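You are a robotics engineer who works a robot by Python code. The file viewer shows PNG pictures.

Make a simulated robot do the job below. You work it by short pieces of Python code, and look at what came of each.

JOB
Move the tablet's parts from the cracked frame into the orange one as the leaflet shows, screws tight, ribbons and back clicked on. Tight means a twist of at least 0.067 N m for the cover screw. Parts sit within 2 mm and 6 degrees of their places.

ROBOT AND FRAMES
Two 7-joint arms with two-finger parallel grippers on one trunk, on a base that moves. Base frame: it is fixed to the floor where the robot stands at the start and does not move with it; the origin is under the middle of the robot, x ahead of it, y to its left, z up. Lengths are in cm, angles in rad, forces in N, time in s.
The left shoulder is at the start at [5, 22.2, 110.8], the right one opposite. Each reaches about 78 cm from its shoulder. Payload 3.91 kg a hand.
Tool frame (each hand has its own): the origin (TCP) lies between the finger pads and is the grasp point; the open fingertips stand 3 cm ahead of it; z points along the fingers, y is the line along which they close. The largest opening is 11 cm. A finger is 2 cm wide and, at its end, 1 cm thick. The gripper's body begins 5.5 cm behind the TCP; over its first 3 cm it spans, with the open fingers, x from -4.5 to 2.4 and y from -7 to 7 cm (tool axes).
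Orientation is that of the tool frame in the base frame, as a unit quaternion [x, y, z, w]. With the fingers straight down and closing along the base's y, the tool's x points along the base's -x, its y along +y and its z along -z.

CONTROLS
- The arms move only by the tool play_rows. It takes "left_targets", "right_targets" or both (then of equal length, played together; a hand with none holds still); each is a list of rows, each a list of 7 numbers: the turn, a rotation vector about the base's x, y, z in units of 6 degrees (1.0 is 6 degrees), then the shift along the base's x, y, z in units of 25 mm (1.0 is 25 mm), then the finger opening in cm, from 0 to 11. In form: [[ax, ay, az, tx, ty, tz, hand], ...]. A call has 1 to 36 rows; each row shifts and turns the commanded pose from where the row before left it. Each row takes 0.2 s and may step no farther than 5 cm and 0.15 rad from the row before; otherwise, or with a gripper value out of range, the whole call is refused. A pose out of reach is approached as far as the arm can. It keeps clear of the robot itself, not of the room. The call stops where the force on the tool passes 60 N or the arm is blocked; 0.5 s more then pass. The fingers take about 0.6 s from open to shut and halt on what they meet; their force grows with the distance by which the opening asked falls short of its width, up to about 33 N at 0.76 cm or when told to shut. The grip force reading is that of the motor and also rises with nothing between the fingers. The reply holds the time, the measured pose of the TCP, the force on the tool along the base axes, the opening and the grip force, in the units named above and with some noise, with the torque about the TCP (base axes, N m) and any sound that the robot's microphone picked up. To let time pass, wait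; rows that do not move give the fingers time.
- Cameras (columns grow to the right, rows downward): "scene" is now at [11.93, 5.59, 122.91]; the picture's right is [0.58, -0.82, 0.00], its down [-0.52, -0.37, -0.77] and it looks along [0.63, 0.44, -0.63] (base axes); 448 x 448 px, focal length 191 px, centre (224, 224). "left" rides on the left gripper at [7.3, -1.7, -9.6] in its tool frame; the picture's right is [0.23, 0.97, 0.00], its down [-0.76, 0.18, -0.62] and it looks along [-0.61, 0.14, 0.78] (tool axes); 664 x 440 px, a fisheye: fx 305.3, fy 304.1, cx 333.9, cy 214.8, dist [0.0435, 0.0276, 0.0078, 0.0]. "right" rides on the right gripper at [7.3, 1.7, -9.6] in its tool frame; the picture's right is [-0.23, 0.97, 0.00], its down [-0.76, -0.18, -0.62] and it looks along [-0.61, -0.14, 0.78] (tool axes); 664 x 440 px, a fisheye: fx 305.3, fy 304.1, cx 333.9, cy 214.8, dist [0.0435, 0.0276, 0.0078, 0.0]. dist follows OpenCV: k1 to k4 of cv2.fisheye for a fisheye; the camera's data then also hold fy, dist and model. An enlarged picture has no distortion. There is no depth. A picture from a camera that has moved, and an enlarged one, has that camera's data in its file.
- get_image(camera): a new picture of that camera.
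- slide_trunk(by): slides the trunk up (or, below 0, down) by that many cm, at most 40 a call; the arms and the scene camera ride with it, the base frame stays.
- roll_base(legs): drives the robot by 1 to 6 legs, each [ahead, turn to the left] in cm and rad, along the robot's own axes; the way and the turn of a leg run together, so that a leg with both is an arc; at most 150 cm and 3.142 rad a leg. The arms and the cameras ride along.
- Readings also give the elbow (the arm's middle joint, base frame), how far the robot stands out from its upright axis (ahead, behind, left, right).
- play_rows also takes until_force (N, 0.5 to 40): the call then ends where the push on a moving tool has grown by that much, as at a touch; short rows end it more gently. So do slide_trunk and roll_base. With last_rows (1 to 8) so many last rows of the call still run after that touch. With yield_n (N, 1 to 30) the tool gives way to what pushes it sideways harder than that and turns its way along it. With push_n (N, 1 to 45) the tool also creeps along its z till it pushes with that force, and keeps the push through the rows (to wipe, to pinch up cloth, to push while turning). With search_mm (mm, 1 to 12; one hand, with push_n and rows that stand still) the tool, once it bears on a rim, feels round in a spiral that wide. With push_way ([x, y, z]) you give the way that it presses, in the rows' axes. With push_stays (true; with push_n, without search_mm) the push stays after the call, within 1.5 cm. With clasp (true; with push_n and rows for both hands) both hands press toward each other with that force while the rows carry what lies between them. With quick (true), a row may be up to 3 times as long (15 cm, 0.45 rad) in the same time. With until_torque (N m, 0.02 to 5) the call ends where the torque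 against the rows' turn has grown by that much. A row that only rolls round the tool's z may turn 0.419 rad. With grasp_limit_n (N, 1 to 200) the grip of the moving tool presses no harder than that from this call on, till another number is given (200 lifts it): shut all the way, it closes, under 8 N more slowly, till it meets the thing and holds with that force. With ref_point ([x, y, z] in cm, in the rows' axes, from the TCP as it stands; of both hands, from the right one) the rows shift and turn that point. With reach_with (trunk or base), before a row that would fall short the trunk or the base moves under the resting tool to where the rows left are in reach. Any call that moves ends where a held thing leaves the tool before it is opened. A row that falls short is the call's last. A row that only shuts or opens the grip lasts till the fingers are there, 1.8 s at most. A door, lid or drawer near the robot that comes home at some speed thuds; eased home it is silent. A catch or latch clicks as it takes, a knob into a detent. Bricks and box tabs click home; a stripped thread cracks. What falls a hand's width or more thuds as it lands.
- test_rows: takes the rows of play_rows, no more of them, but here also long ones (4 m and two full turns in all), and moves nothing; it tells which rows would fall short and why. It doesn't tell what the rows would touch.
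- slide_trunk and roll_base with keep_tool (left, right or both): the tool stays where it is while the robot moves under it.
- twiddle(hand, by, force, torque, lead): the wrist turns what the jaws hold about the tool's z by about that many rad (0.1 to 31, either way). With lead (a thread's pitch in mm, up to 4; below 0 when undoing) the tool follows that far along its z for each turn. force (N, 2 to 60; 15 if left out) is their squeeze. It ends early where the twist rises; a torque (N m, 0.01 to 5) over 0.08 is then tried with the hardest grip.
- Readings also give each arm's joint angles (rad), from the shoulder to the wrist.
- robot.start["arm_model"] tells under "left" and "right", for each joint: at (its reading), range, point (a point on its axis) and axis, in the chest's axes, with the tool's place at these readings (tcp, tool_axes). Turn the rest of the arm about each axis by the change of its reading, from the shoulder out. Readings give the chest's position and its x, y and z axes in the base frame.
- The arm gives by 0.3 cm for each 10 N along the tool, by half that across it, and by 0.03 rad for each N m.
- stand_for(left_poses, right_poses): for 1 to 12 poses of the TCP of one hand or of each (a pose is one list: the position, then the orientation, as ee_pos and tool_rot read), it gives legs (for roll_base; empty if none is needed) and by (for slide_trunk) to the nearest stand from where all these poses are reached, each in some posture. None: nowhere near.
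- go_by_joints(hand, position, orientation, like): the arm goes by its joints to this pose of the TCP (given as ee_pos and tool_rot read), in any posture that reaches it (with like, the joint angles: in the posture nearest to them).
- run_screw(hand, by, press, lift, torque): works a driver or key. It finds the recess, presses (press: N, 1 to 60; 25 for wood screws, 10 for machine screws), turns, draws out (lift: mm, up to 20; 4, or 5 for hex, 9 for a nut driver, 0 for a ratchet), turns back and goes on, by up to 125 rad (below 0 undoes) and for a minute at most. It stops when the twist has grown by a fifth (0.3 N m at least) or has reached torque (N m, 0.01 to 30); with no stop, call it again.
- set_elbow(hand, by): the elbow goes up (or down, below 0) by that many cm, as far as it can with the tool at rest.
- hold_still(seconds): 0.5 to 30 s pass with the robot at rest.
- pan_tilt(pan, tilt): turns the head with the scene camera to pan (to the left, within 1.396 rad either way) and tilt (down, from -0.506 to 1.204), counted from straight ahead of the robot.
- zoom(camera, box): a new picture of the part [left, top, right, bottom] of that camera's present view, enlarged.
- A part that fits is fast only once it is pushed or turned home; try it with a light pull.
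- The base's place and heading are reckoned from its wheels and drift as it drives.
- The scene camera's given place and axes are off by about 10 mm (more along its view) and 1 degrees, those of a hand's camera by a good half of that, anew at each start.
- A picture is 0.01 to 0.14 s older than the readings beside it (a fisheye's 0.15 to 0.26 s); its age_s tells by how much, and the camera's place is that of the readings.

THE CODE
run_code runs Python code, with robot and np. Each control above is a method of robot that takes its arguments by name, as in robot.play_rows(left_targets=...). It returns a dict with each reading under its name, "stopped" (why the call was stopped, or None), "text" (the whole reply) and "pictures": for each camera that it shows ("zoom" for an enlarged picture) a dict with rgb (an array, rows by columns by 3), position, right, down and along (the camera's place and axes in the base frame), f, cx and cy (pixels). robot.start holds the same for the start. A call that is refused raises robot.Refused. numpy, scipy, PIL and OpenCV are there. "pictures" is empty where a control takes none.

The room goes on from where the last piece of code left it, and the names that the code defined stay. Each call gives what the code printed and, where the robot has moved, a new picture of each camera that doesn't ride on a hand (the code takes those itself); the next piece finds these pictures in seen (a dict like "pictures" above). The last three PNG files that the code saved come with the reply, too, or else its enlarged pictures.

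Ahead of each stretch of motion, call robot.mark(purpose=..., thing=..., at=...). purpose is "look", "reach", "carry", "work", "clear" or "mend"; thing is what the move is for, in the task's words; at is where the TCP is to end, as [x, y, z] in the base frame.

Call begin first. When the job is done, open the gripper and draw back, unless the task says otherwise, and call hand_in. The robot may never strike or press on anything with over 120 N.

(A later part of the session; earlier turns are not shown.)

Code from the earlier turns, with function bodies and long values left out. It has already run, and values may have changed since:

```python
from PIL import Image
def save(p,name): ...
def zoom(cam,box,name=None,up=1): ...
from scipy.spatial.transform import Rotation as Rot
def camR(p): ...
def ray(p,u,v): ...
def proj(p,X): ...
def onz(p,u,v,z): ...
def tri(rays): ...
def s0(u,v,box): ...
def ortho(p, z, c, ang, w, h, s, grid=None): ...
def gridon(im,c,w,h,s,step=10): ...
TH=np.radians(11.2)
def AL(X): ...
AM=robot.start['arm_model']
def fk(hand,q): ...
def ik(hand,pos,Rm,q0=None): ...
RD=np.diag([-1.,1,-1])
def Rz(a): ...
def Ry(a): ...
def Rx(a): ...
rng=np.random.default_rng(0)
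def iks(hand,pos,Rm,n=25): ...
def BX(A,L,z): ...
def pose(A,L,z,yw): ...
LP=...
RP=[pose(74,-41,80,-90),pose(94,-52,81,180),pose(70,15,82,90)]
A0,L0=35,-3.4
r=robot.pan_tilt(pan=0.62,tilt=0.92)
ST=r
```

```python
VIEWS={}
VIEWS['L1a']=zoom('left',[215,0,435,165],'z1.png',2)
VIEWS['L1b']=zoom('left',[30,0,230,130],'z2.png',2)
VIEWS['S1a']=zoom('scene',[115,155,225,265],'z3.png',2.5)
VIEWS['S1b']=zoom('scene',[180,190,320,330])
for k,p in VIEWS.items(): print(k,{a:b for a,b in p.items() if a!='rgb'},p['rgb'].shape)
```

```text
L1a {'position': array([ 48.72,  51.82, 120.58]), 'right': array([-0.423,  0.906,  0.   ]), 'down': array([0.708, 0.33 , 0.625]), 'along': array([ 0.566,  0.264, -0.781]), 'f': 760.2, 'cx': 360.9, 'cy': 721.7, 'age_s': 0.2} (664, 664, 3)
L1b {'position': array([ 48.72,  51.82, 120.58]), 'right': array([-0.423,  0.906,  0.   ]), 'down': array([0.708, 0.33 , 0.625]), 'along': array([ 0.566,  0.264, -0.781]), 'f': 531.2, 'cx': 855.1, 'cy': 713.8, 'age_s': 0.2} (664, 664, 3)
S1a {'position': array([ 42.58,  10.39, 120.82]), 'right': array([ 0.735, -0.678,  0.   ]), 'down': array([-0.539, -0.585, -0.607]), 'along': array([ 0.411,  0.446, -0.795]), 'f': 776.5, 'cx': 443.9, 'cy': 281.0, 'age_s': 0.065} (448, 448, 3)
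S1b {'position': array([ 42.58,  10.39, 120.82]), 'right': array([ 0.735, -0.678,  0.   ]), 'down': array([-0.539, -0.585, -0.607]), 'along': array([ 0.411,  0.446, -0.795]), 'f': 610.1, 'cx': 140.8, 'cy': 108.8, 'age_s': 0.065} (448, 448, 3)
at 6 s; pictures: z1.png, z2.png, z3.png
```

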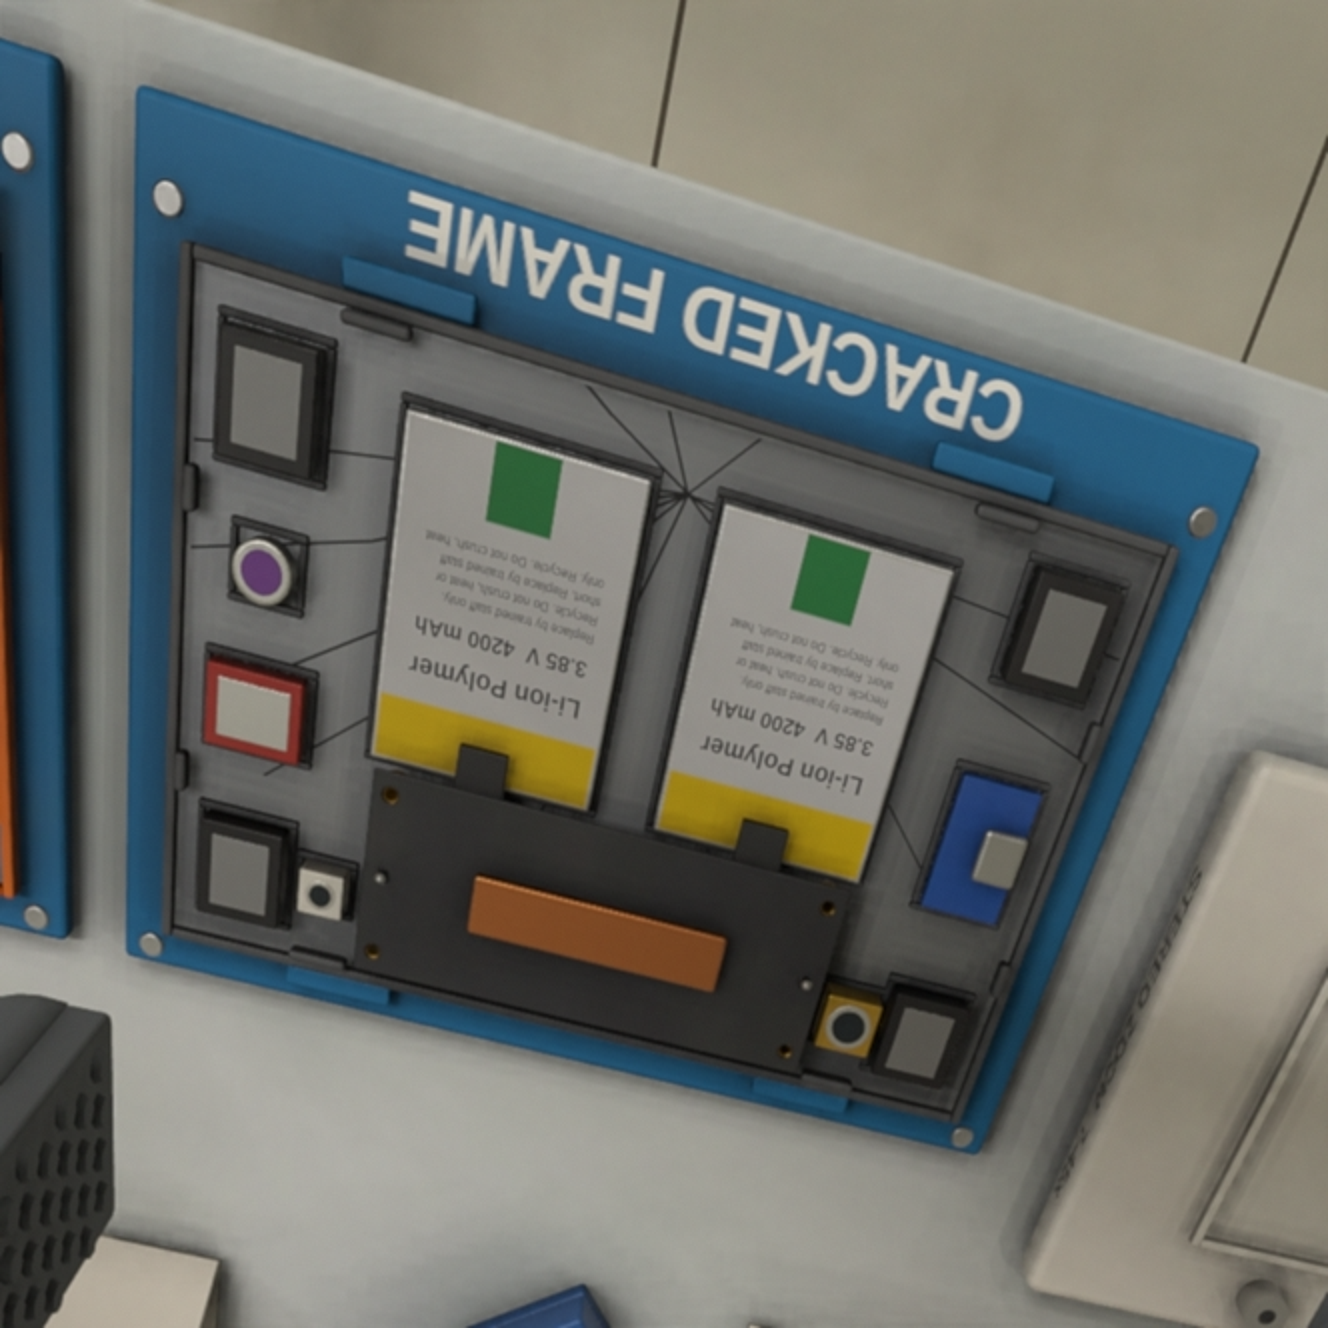

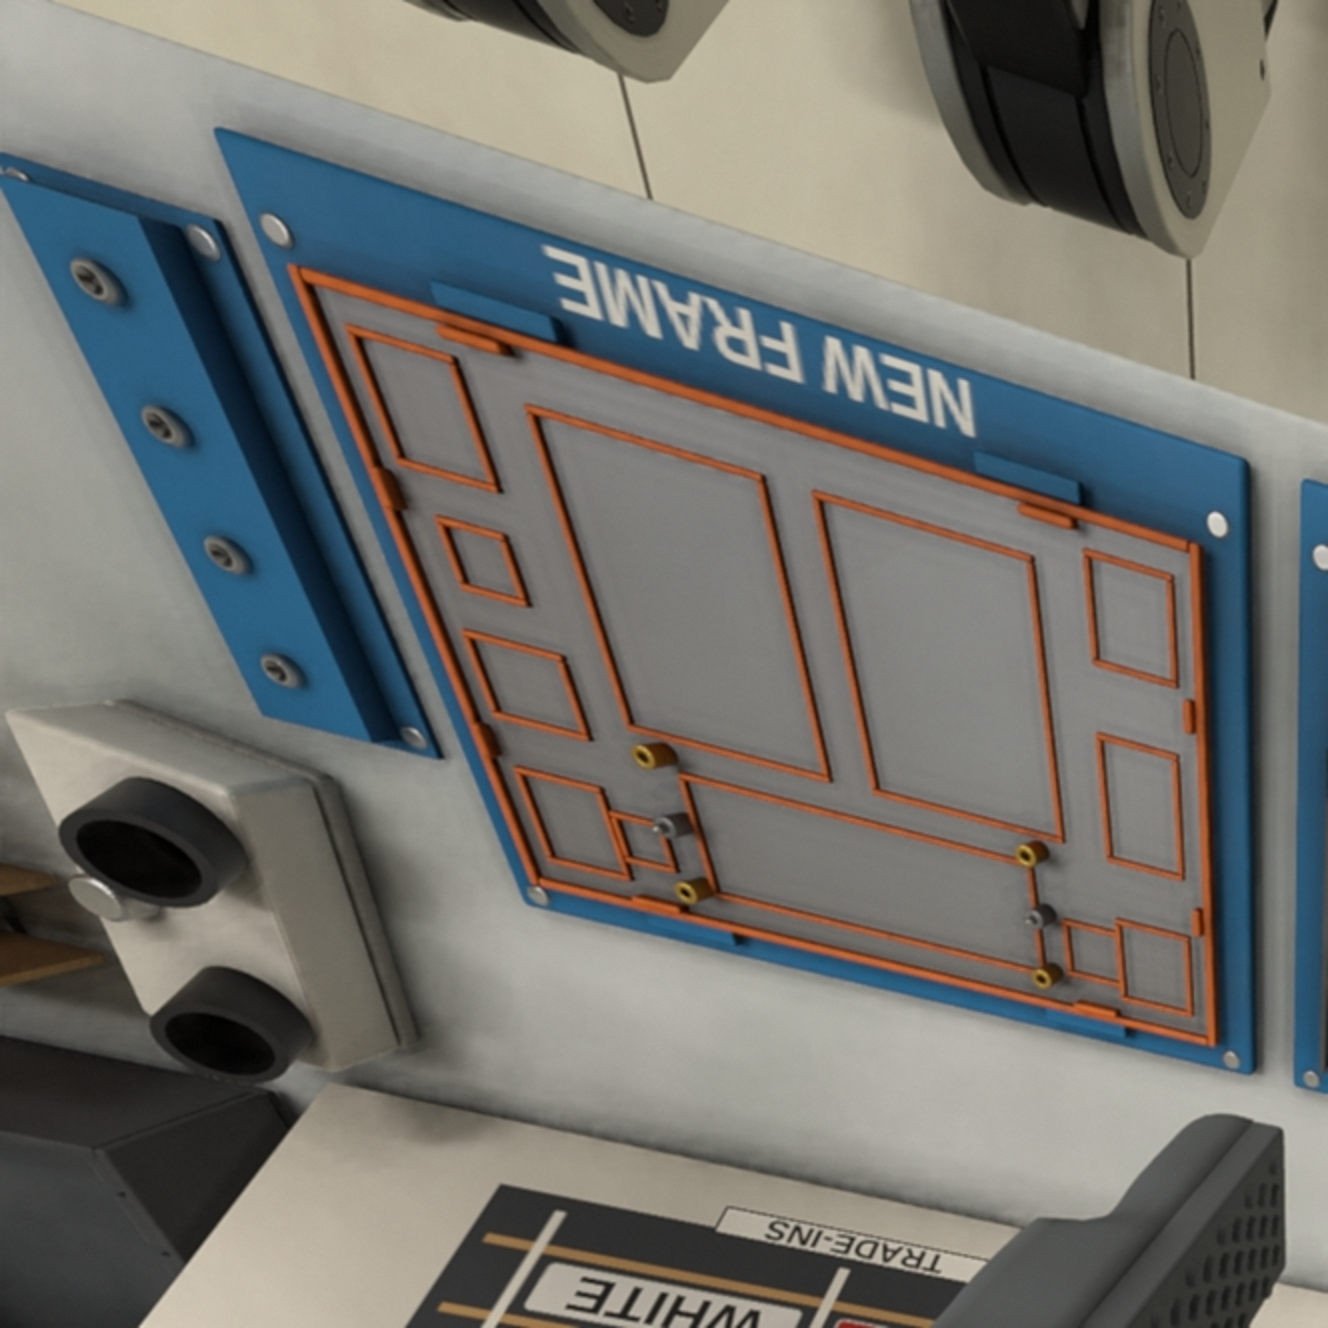

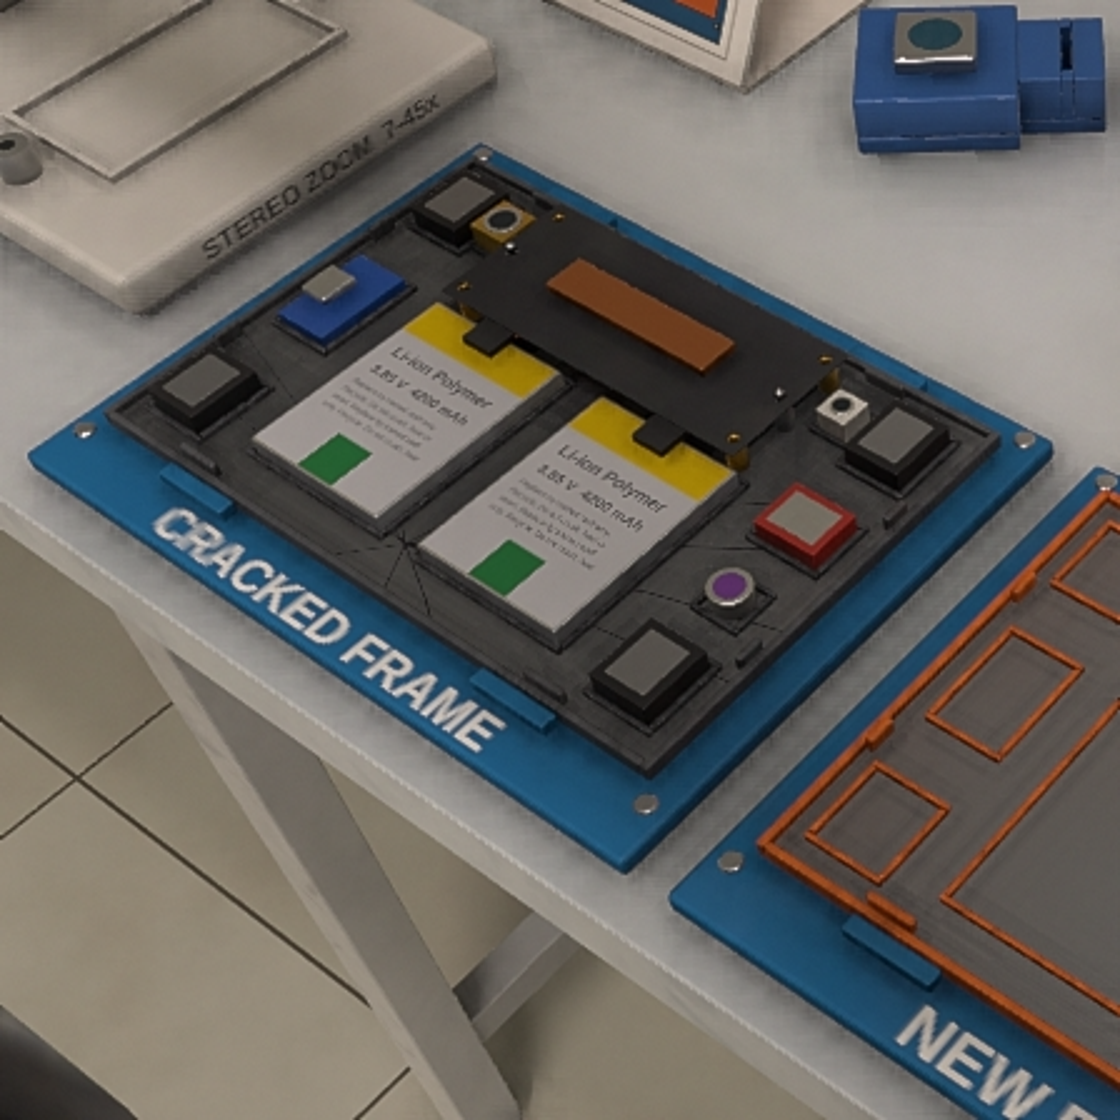

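```python
OBS=[]  # (view, point, u, v)
def addobs(view,scale,d):
    for k,(u,v) in d.items(): OBS.append((view,k,u/scale,v/scale))
addobs('L1a',2,{'oNR':(167.5,198),'oNL':(1203,521),'oFR':(150.5,943),'oFL':(962,1137),'nNL':(16,151),'nFL':(35.5,916)})
addobs('L1b',2,{'nNR':(275,230),'nNL':(1217,524),'nFR':(536,896),'nFL':(1231,1059),'oFR':(1311,1078)})
addobs('S1a',2.5,{'oNR':(646,803),'oNL':(85,430),'oFR':(1024,439),'oFL':(485,154),'nNL':(731,861),'nFL':(1106,481)})
for k in ['oNR','oNL','oFR','oFL','nNL','nFL']:
    X,e=tri([ray(VIEWS[v],u,w) for v,n,u,w in OBS if n==k]); print(k,X,AL(X),np.round(e,2))
TH=0.207
Image.fromarray(ortho(VIEWS['L1a'],76.5,[60.5,55],TH,30,24,44)).save('z1.png')
Image.fromarray(ortho(VIEWS['L1b'],76.5,[66.5,26],TH,30,24,44)).save('z2.png')
```

```text
oNR [53.418 40.618 77.584] [60.29  29.468 77.584] [0.02 0.02]
oNL [48.748 64.995 77.054] [60.444 54.289 77.054] [0.09 0.09]
oFR [69.915 43.833 77.947] [77.098 29.419 77.947] [0.07 0.07 0.13]
oFL [65.454 67.989 77.556] [77.413 53.98  77.556] [0.19 0.19]
nNL [53.989 37.512 77.653] [60.246 26.311 77.653] [0.01 0.02 0.02]
nFL [70.504 40.755 77.982] [77.078 26.285 77.982] [0.05 0.04 0.1 ]
at 6 s; pictures: z1.png, z2.png
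```

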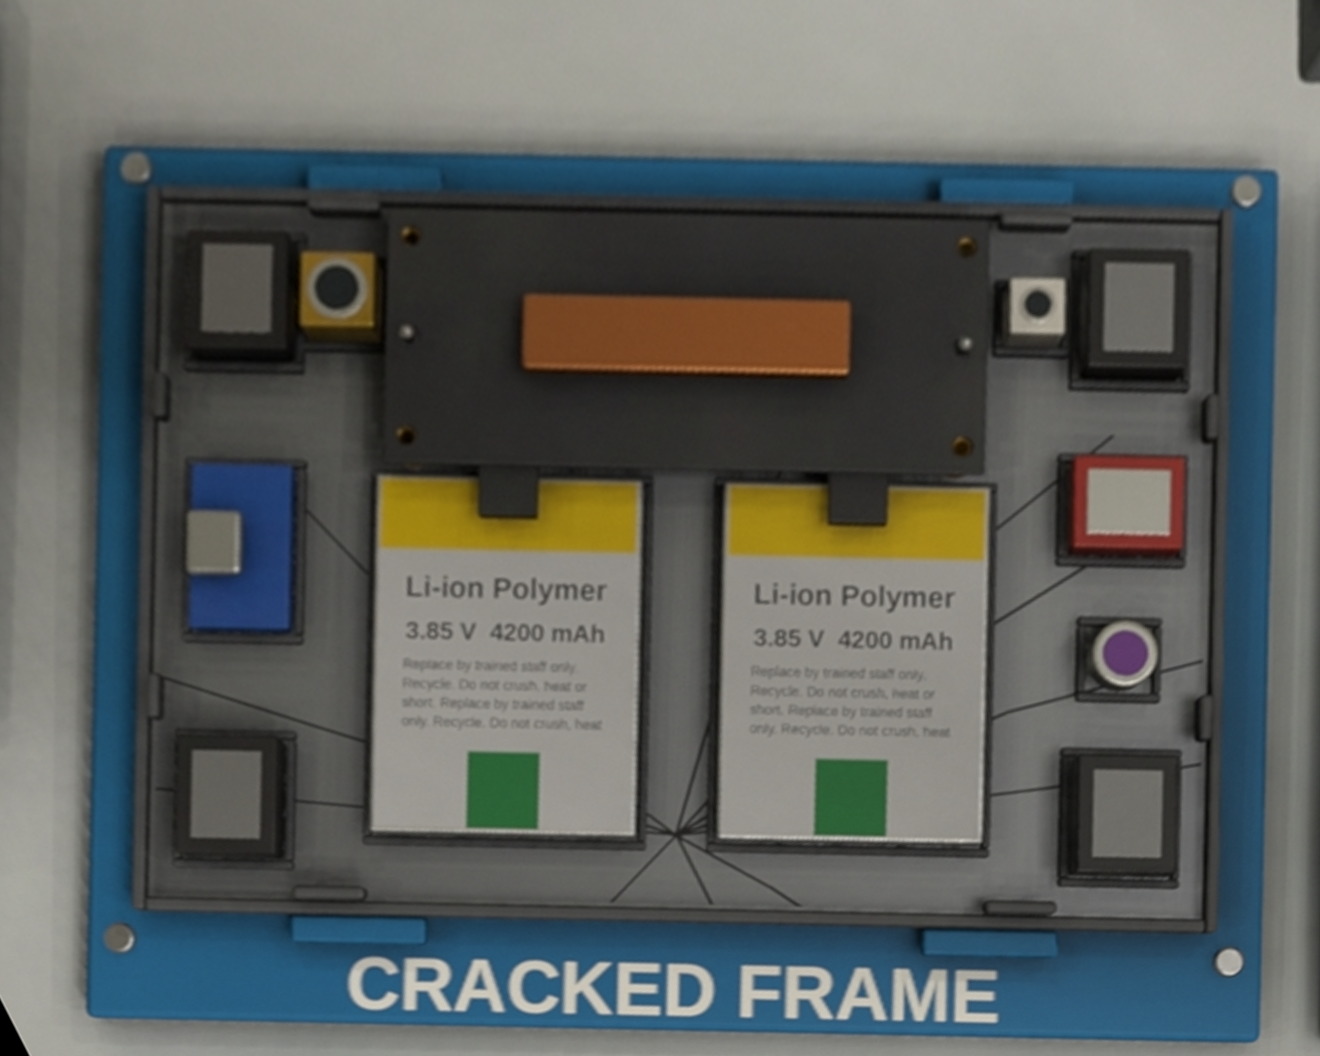

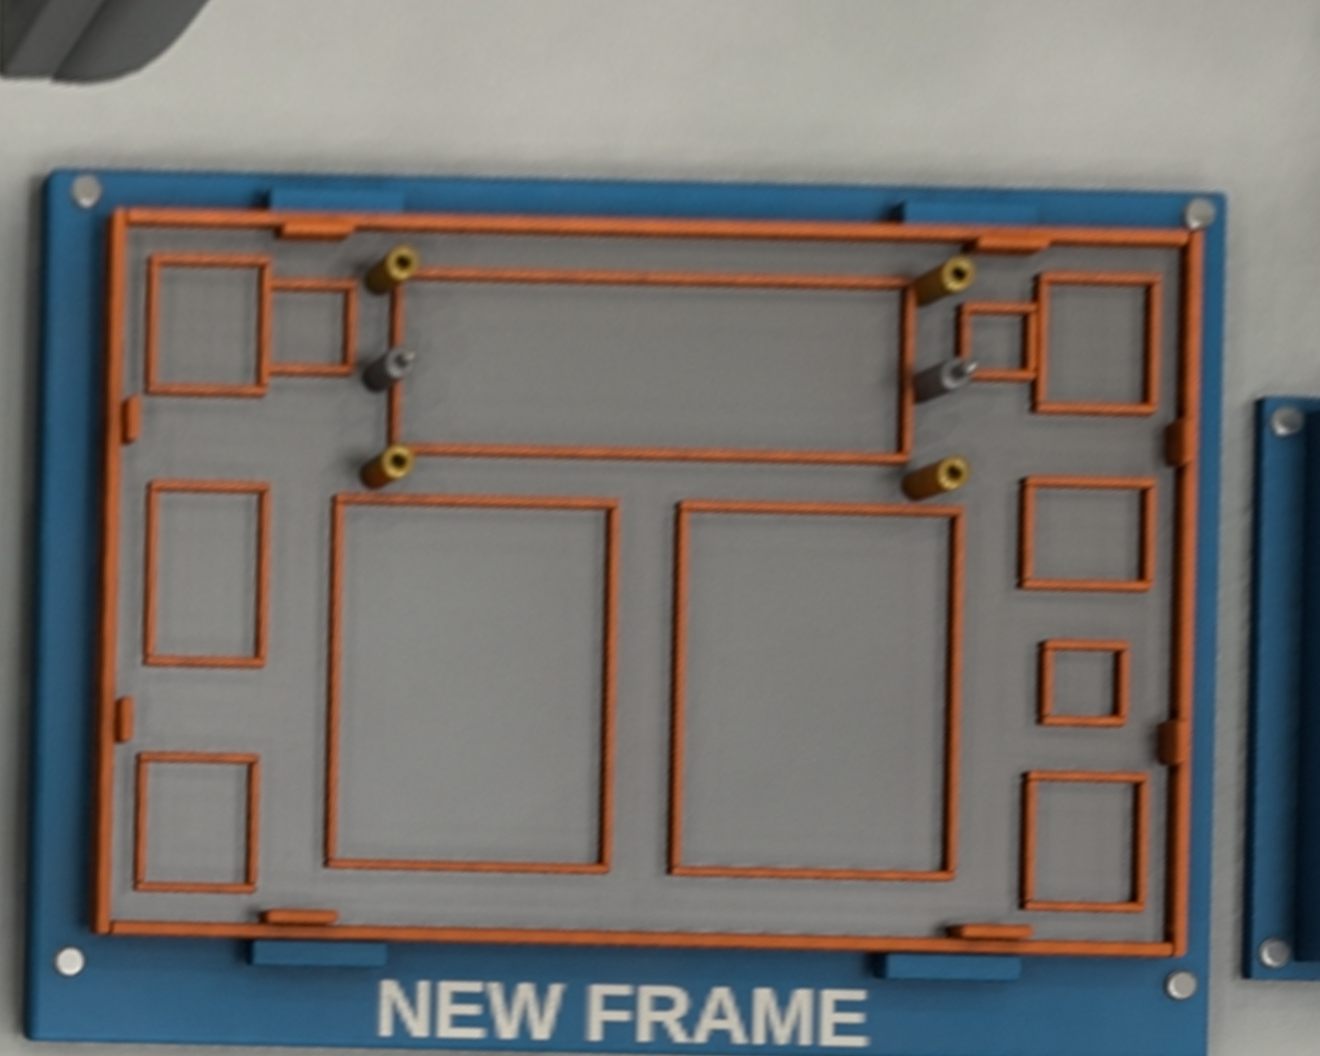

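```python
VIEWS['F1']=zoom('left',[130,115,240,225],'z1.png',1.5)
VIEWS['F2']=zoom('left',[420,170,530,280],'z2.png',1.5)
p=zoom('scene',[65,30,145,110],'z3.png',2)
print(ST['text'])
for k in('F1','F2'): print({a:b for a,b in VIEWS[k].items() if a!='rgb'})
```

```text
clock: 5.9
left_ee_pos: [55.56, 54.87, 111.14]
left_tool_rot: [-0.105, 0.994, 0.0, 0.001]
left_wrist_force: [-0.5, 0.6, 0.1]
left_torque: [0.05, 0.01, -0.01]
left_opening: 10.98
left_grasp_force: 0.1
left_joint angles: [0.176, 1.988, 0.112, 1.73, 2.033, -1.778, 0.195]
left_elbow: [27.54, 52.72, 123.3]
right_ee_pos: [78.12, 13.31, 104.25]
right_tool_rot: [-0.104, 0.995, 0.0, 0.0]
right_wrist_force: [0.4, 0.0, 0.7]
right_torque: [-0.04, -0.02, 0.02]
right_opening: 11.02
right_grasp_force: 0.0
right_joint angles: [1.709, 0.147, -1.342, 1.325, -1.496, 1.845, -1.937]
right_elbow: [71.82, -13.69, 115.3]
trunk travel left (down, up): [-35.0, 13.2]
robot x, y, heading: [32.78, 3.47, 0.212]
stands out: [50.7, 29.3, 55.8, 31.2]
chest position: [33.0, 3.48, 110.91]
chest axes: [[0.9786, 0.2057, 0.0], [-0.2057, 0.9786, 0.0], [0.0, 0.0, 1.0]]
head pan, tilt: [0.62, 0.92]
{'position': array([ 48.72,  51.82, 120.58]), 'right': array([-0.423,  0.906,  0.   ]), 'down': array([0.708, 0.33 , 0.625]), 'along': array([ 0.566,  0.264, -0.781]), 'f': 1403.4, 'cx': 1107.8, 'cy': 577.0, 'age_s': 0.2}
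{'position': array([ 48.72,  51.82, 120.58]), 'right': array([-0.423,  0.906,  0.   ]), 'down': array([0.708, 0.33 , 0.625]), 'along': array([ 0.566,  0.264, -0.781]), 'f': 1480.3, 'cx': -427.4, 'cy': 274.0, 'age_s': 0.2}
at 6 s; pictures: z1.png, z2.png, z3.png
```

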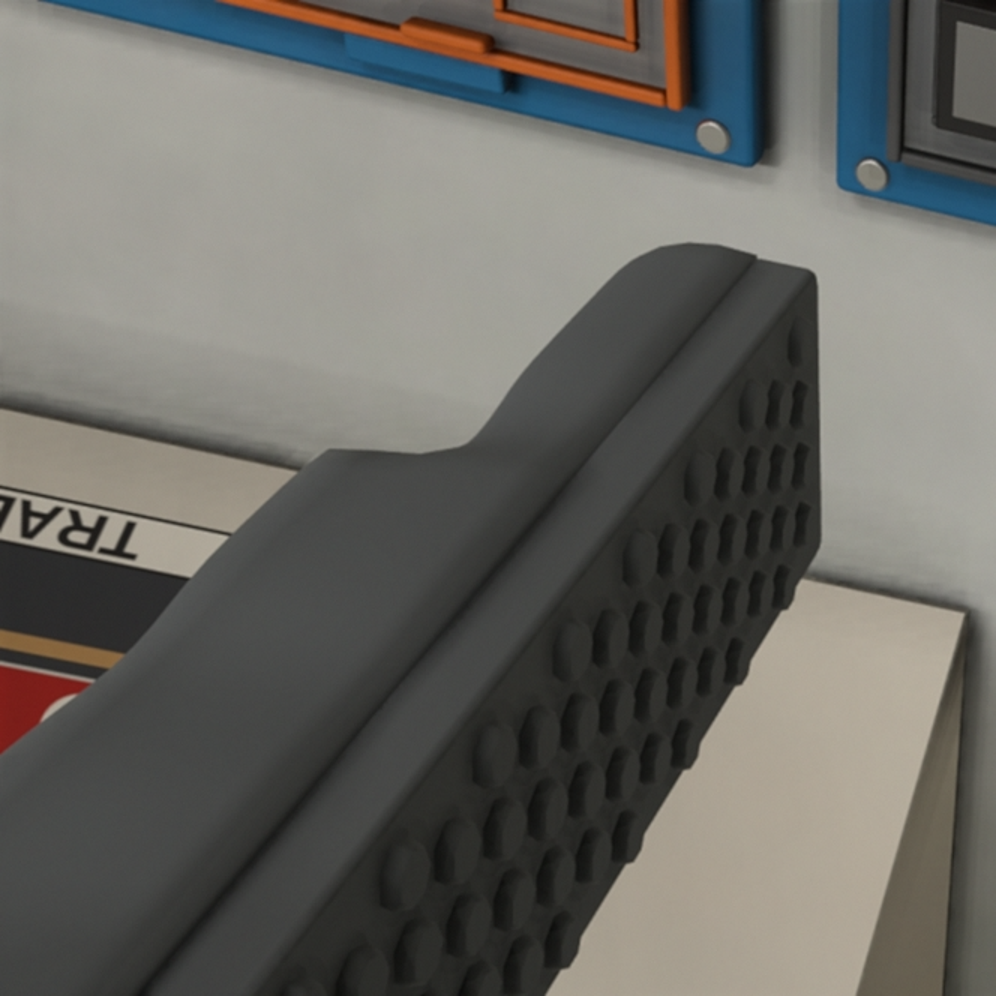

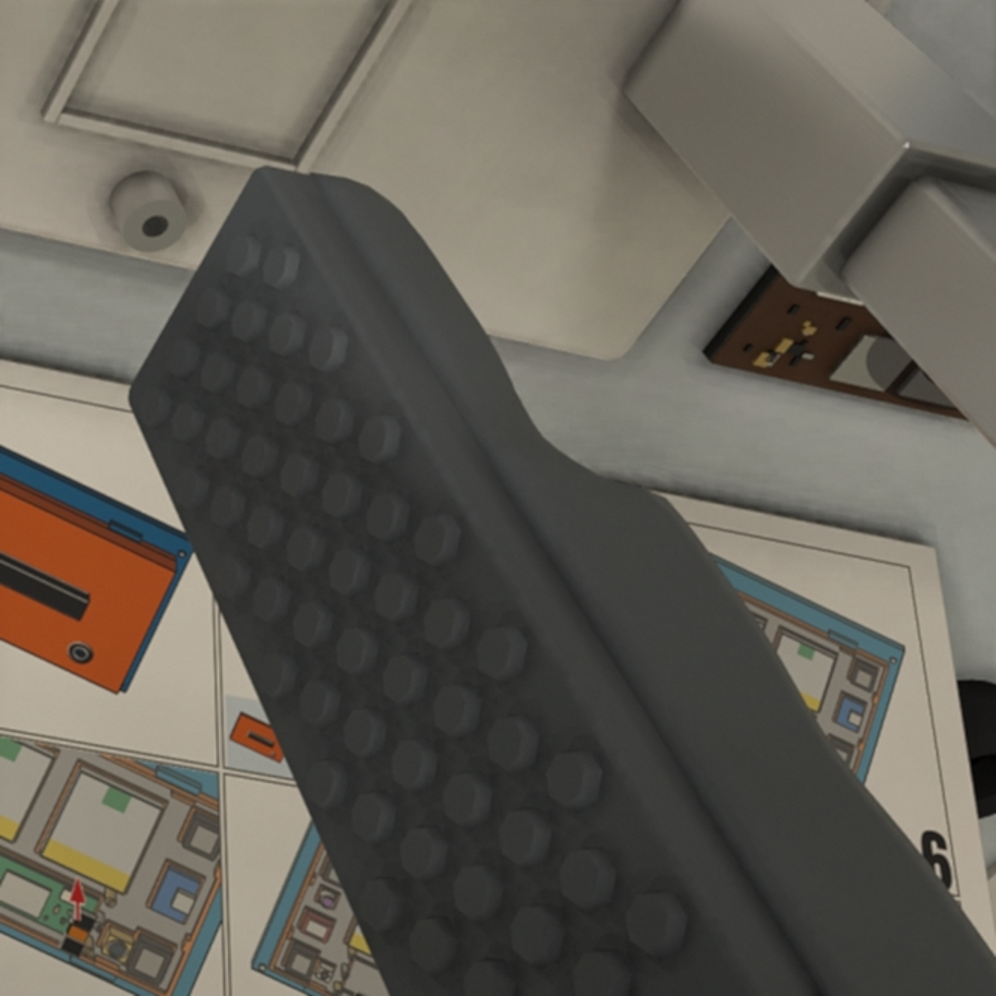

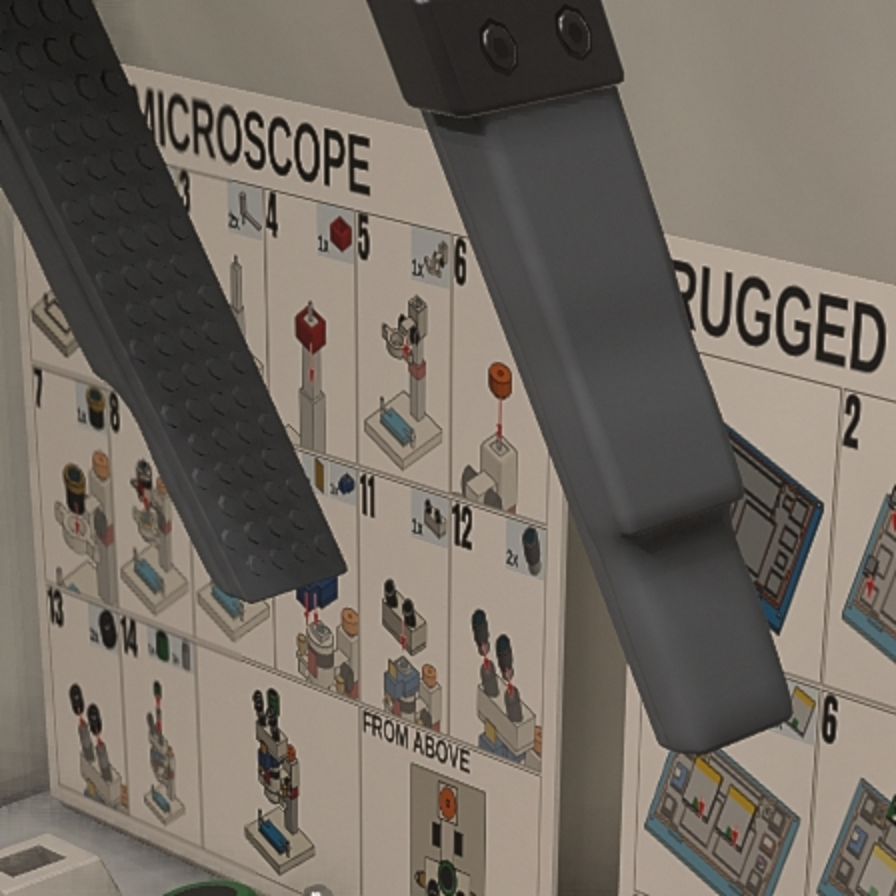

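```python
from scipy.spatial.transform import Slerp
TH=np.radians(10.8)
def YAW(deg): return Rz(TH+np.radians(deg))@RD
def cur(hand):
    return np.array(ST[hand+'_ee_pos'],float),Rot.from_quat(ST[hand+'_tool_rot']).as_matrix(),float(ST[hand+'_opening'])
OPEN={'left':11.0,'right':11.0}
def plan(hand,wps,v=3.5,w=0.13,n=None,rnd=2.5,start=None):
    # wps: list of (pos,R or None,opening or None); returns rows on a smooth path
    p0,R0,_=cur(hand) if start is None else start
    P=[p0];Rs=[R0];O=[OPEN[hand]]
    for p,R,o in wps:
        P.append(P[-1] if p is None else np.array(p,float)); Rs.append(Rs[-1] if R is None else R); O.append(O[-1] if o is None else o)
    P=np.array(P); RR=Rot.from_matrix(np.array(Rs))
    seg=np.array([max(np.linalg.norm(P[i+1]-P[i])/v,(RR[i+1]*RR[i].inv()).magnitude()/w,1e-3) for i in range(len(P)-1)])
    S=np.r_[0,np.cumsum(seg)]; T=S[-1]
    def pos(s): return np.array([np.interp(s,S,P[:,k]) for k in range(3)])
    def spos(s):
        for i in range(1,len(P)-1):
            a=min(rnd/v,seg[i-1]/2,seg[i]/2)
            if abs(s-S[i])<a:
                t=(s-S[i]+a)/(2*a); return (1-t)**2*pos(S[i]-a)+2*t*(1-t)*P[i]+t*t*pos(S[i]+a)
        return pos(s)
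    if n is None: n=max(1,int(np.ceil(T+(1.5 if T>1 else 0.5 if T>0.3 else 0))))
    wts=np.minimum(1,np.minimum(np.arange(1,n+1),np.arange(n,0,-1))/2.0); ss=np.cumsum(wts)/wts.sum()*T
    sl=Slerp(S,RR); rows=[]; pp=P[0]; Rp=RR[0]
    for s in ss:
        s=min(s,T); p=spos(s); R=sl([s])[0]
        rows.append([*((R*Rp.inv()).as_rotvec()/np.radians(6)).tolist(),*((p-pp)/2.5).tolist(),float(np.interp(s,S,O))]); pp=p;Rp=R
    return rows
def show(r,hand):
    p=np.array(r[hand+'_ee_pos']); R=Rot.from_quat(r[hand+'_tool_rot']).as_matrix()
    print(hand,'t',r['clock'],'AL',AL(p).round(2),'rot',np.degrees(Rot.from_matrix(Rz(-TH)@R@RD.T).as_rotvec()).round(2),'F',r[hand+'_wrist_force'],'T',r[hand+'_torque'],'open',r[hand+'_opening'],'grip',r[hand+'_grasp_force'],'stop',r['stopped'])
    known=('clock','left_','right_','trunk travel','robot x','stands out','chest','head pan')
    ex=[l for l in r['text'].split('\n') if not l.startswith(known)]
    if ex: print('   >>',' | '.join(ex))
def play(left=None,right=None,**kw):
    global ST
    a={}
    if left is not None and right is not None:
        n=max(len(left),len(right))
        left=left+[[0]*6+[left[-1][6]]]*(n-len(left)); right=right+[[0]*6+[right[-1][6]]]*(n-len(right))
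    if left is not None: a['left_targets']=left
    if right is not None: a['right_targets']=right
    r=robot.play_rows(**a,**kw); ST=r
    for h,rows in(('left',left),('right',right)):
        if rows is not None: OPEN[h]=rows[-1][6]; show(r,h)
    return r
def mark(purpose,thing,at): robot.mark(purpose=purpose,thing=thing,at=[round(float(x),2) for x in at])
# finger corners under the nominal camera
pl,Rl,_=cur('left')
for v,u,w in [('F1',818,272),('F1',821,555),('F2',262,166),('F2',128,398)]:
    print(v,Rl.T@(onz(VIEWS[v],u/1.5,w/1.5,pl[2]-3)-pl))
for nm,u,w in [('spNL',226,795),('spFL',237,288),('spFR',1139,307),('spNR',1128,814)]:
    X=np.array([60.5,55,76.5])+Rz(0.207)@np.array([-(w-528)/44,-(u-660)/44,0]); print(nm,AL(X))
lrows=plan('left',[(BX(63.8,52,96),YAW(-90),6.0)]); rrows=plan('right',[(BX(73,-44,101),YAW(-90),6.0)])
print(len(lrows),len(rrows)); n=max(len(lrows),len(rrows))
lrows=plan('left',[(BX(63.8,52,96),YAW(-90),6.0)],n=n); rrows=plan('right',[(BX(73,-44,101),YAW(-90),6.0)],n=n)
print(robot.test_rows(left_targets=lrows,right_targets=rrows)['text'])
```

```text
F1 [ 1.039 -5.453  2.999]
F1 [-1.019 -5.473  3.003]
F2 [0.98  6.016 2.997]
F2 [-1.023  6.003  3.001]
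spNL [63.485 52.439 76.5  ]
spFL [75.01  52.402 76.5  ]
spFR [74.958 31.898 76.5  ]
spNR [63.432 31.934 76.5  ]
14 14
every row is in reach
at 6 s; pictures: scene
```

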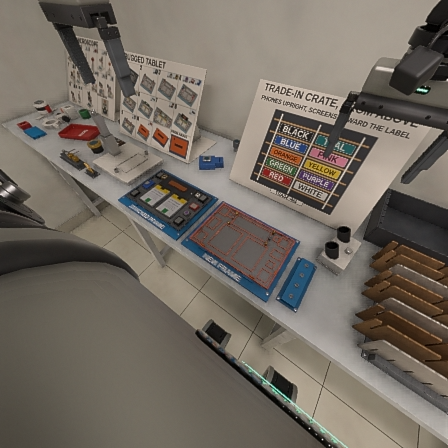

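```python
mark('reach','near-left speaker',BX(63.8,52,96))
r=play(lrows,rrows); print(r['text'])
for h in ('left','right'):
    rr=robot.get_image(camera=h); VIEWS[h[0].upper()+'2']=rr['pictures'][h]; save(rr['pictures'][h],h+'.png')
```

```text
left t 9.6 AL [63.82 51.98 95.97] rot [  0.11  -0.14 -90.25] F [-0.9, 0.6, -0.3] T [0.01, 0.0, 0.01] open 5.98 grip 0.2 stop None
   >> left joints allow a turn about the tool's z of: [1.396, -4.712] | right joints allow a turn about the tool's z of: [4.014, -1.745]
right t 9.6 AL [ 73.   -44.18 100.88] rot [  0.     0.   -89.93] F [-0.4, 0.4, -0.1] T [0.04, -0.02, 0.02] open 5.98 grip 0.1 stop None
   >> left joints allow a turn about the tool's z of: [1.396, -4.712] | right joints allow a turn about the tool's z of: [4.014, -1.745]
clock: 9.6
left_ee_pos: [52.95, 63.02, 95.97]
left_tool_rot: [0.639, 0.769, 0.001, 0.001]
left_wrist_force: [-0.9, 0.6, -0.3]
left_torque: [0.01, 0.0, 0.01]
left_opening: 5.98
left_grasp_force: 0.2
left_joint angles: [0.559, 1.819, -0.628, 1.684, 1.773, -1.491, -1.627]
left_elbow: [25.49, 54.34, 117.04]
right_ee_pos: [79.99, -29.72, 100.88]
right_tool_rot: [0.637, 0.771, 0.0, 0.0]
right_wrist_force: [-0.4, 0.4, -0.1]
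right_torque: [0.04, -0.02, 0.02]
right_opening: 5.98
right_grasp_force: 0.1
right_joint angles: [1.775, 1.368, -1.503, 1.752, -1.48, 1.826, -1.155]
right_elbow: [55.88, -43.91, 112.55]
left joints allow a turn about the tool's z of: [1.396, -4.712]
right joints allow a turn about the tool's z of: [4.014, -1.745]
trunk travel left (down, up): [-35.0, 13.2]
robot x, y, heading: [32.78, 3.47, 0.212]
stands out: [44.8, 29.3, 64.4, 56.8]
chest position: [32.97, 3.39, 110.8]
chest axes: [[0.9786, 0.2057, 0.0], [-0.2057, 0.9786, 0.0], [0.0, 0.0, 1.0]]
head pan, tilt: [0.62, 0.92]
at 10 s; pictures: scene, left.png, right.png
```

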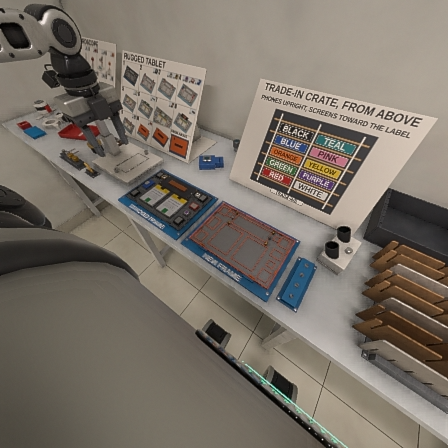

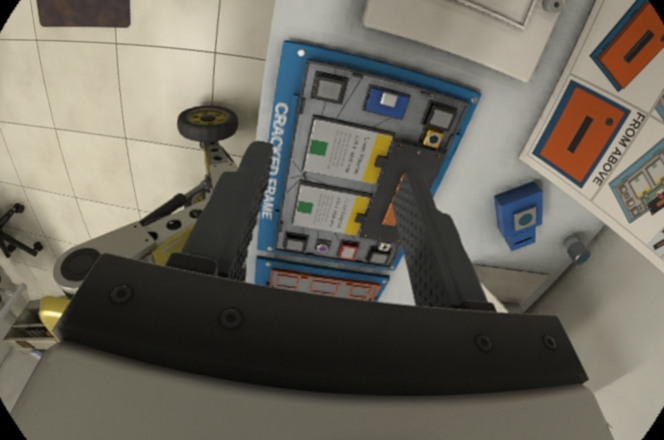

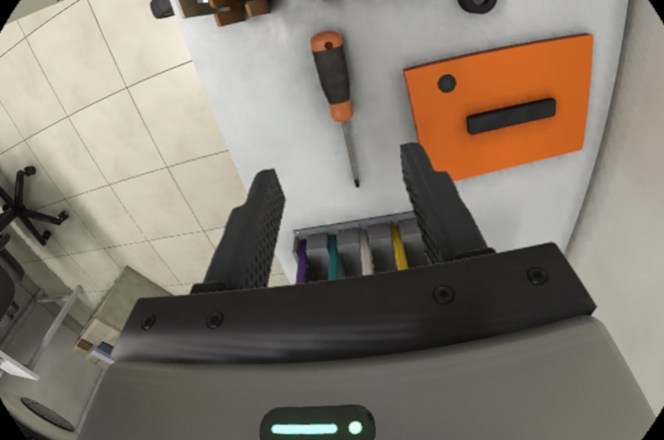

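```python
PIXOFF=0.5
CAL={'left':np.zeros(6),'right':np.zeros(6),'scene':np.zeros(6)}
def fix(p,c=None):
    c=CAL[p['cam']] if c is None else c
    R=camR(p); q=dict(p); q['position']=np.array(p['position'])+R@c[:3]; R2=R@Rot.from_rotvec(c[3:]).as_matrix()
    q['right'],q['down'],q['along']=R2[:,0],R2[:,1],R2[:,2]; return q
POSE={}
def newpose(name,cam):
    r=robot.get_image(camera=cam); p=r['pictures'][cam]; p['cam']=cam; p['pose']=name; VIEWS[name]=p
    POSE[name]={'cam':cam,'full':p}
    if cam!='scene': POSE[name].update(pos=np.array(ST[cam+'_ee_pos']),R=Rot.from_quat(ST[cam+'_tool_rot']).as_matrix(),open=ST[cam+'_opening'],q=ST[cam+'_joint angles'])
    return p
def snap(pose,X,half=55,name=None):
    full=POSE[pose]['full']; cam=full['cam']; u,v=proj(fix(full),X); H,W=full['rgb'].shape[:2]
    u=min(max(u,half),W-half); v=min(max(v,half),H-half)
    p=robot.zoom(camera=cam,box=[int(round(u-half)),int(round(v-half)),int(round(u-half))+2*half,int(round(v-half))+2*half])['pictures']['zoom']
    p['cam']=cam; p['pose']=pose
    if name: VIEWS[name]=p
    return p
for k in('L1a','L1b','F1','F2'): VIEWS[k]['cam']='left'; VIEWS[k]['pose']='L1'
for k in('S1a','S1b'): VIEWS[k]['cam']='scene'; VIEWS[k]['pose']='S1'
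POSE['L1']={'cam':'left','full':VIEWS['L1a'],'pos':pl,'R':Rl,'open':10.98}
POSE['S1']={'cam':'scene','full':VIEWS['S1a']}
newpose('L2','left'); newpose('R2','right'); newpose('S2','scene')
snap('L2',BX(69,42,76.5),125,'L2w')
snap('L2',BX(65,49,76.5),65,'L2a'); snap('L2',BX(74,49,76.5),65,'L2b'); snap('L2',BX(69,35,76.5),75,'L2c')
P=POSE['L2']
snap('L2',P['pos']+P['R']@[0,-3,3],55,'L2f1'); snap('L2',P['pos']+P['R']@[0,3,3],55,'L2f2')
def big(p,name,up=2): 
    im=Image.fromarray(np.asarray(p['rgb'] if isinstance(p,dict) else p).astype(np.uint8)); im.resize((int(im.width*up),int(im.height*up)),Image.BICUBIC).save(name)
big(VIEWS['L2w'],'z1.png'); big(np.hstack([VIEWS['L2f1']['rgb'],VIEWS['L2f2']['rgb']]),'z2.png',1); big(VIEWS['L2a'],'z3.png',1.5)
for k in ('L1','L2','R2'):
    P=POSE[k]; print(P['R'].T@(P['full']['position']-P['pos']),Rot.from_matrix(P['R'].T@camR(P['full'])).as_euler('ZYX',degrees=True))
```

```text
[ 7.307 -1.556 -9.454] [ 77.063   0.039 -38.557]
[ 7.427 -1.58  -9.626] [ 76.807   0.035 -38.614]
[ 7.194  1.565 -9.65 ] [103.065   0.041 -38.537]
at 10 s; pictures: z1.png, z2.png, z3.png
```

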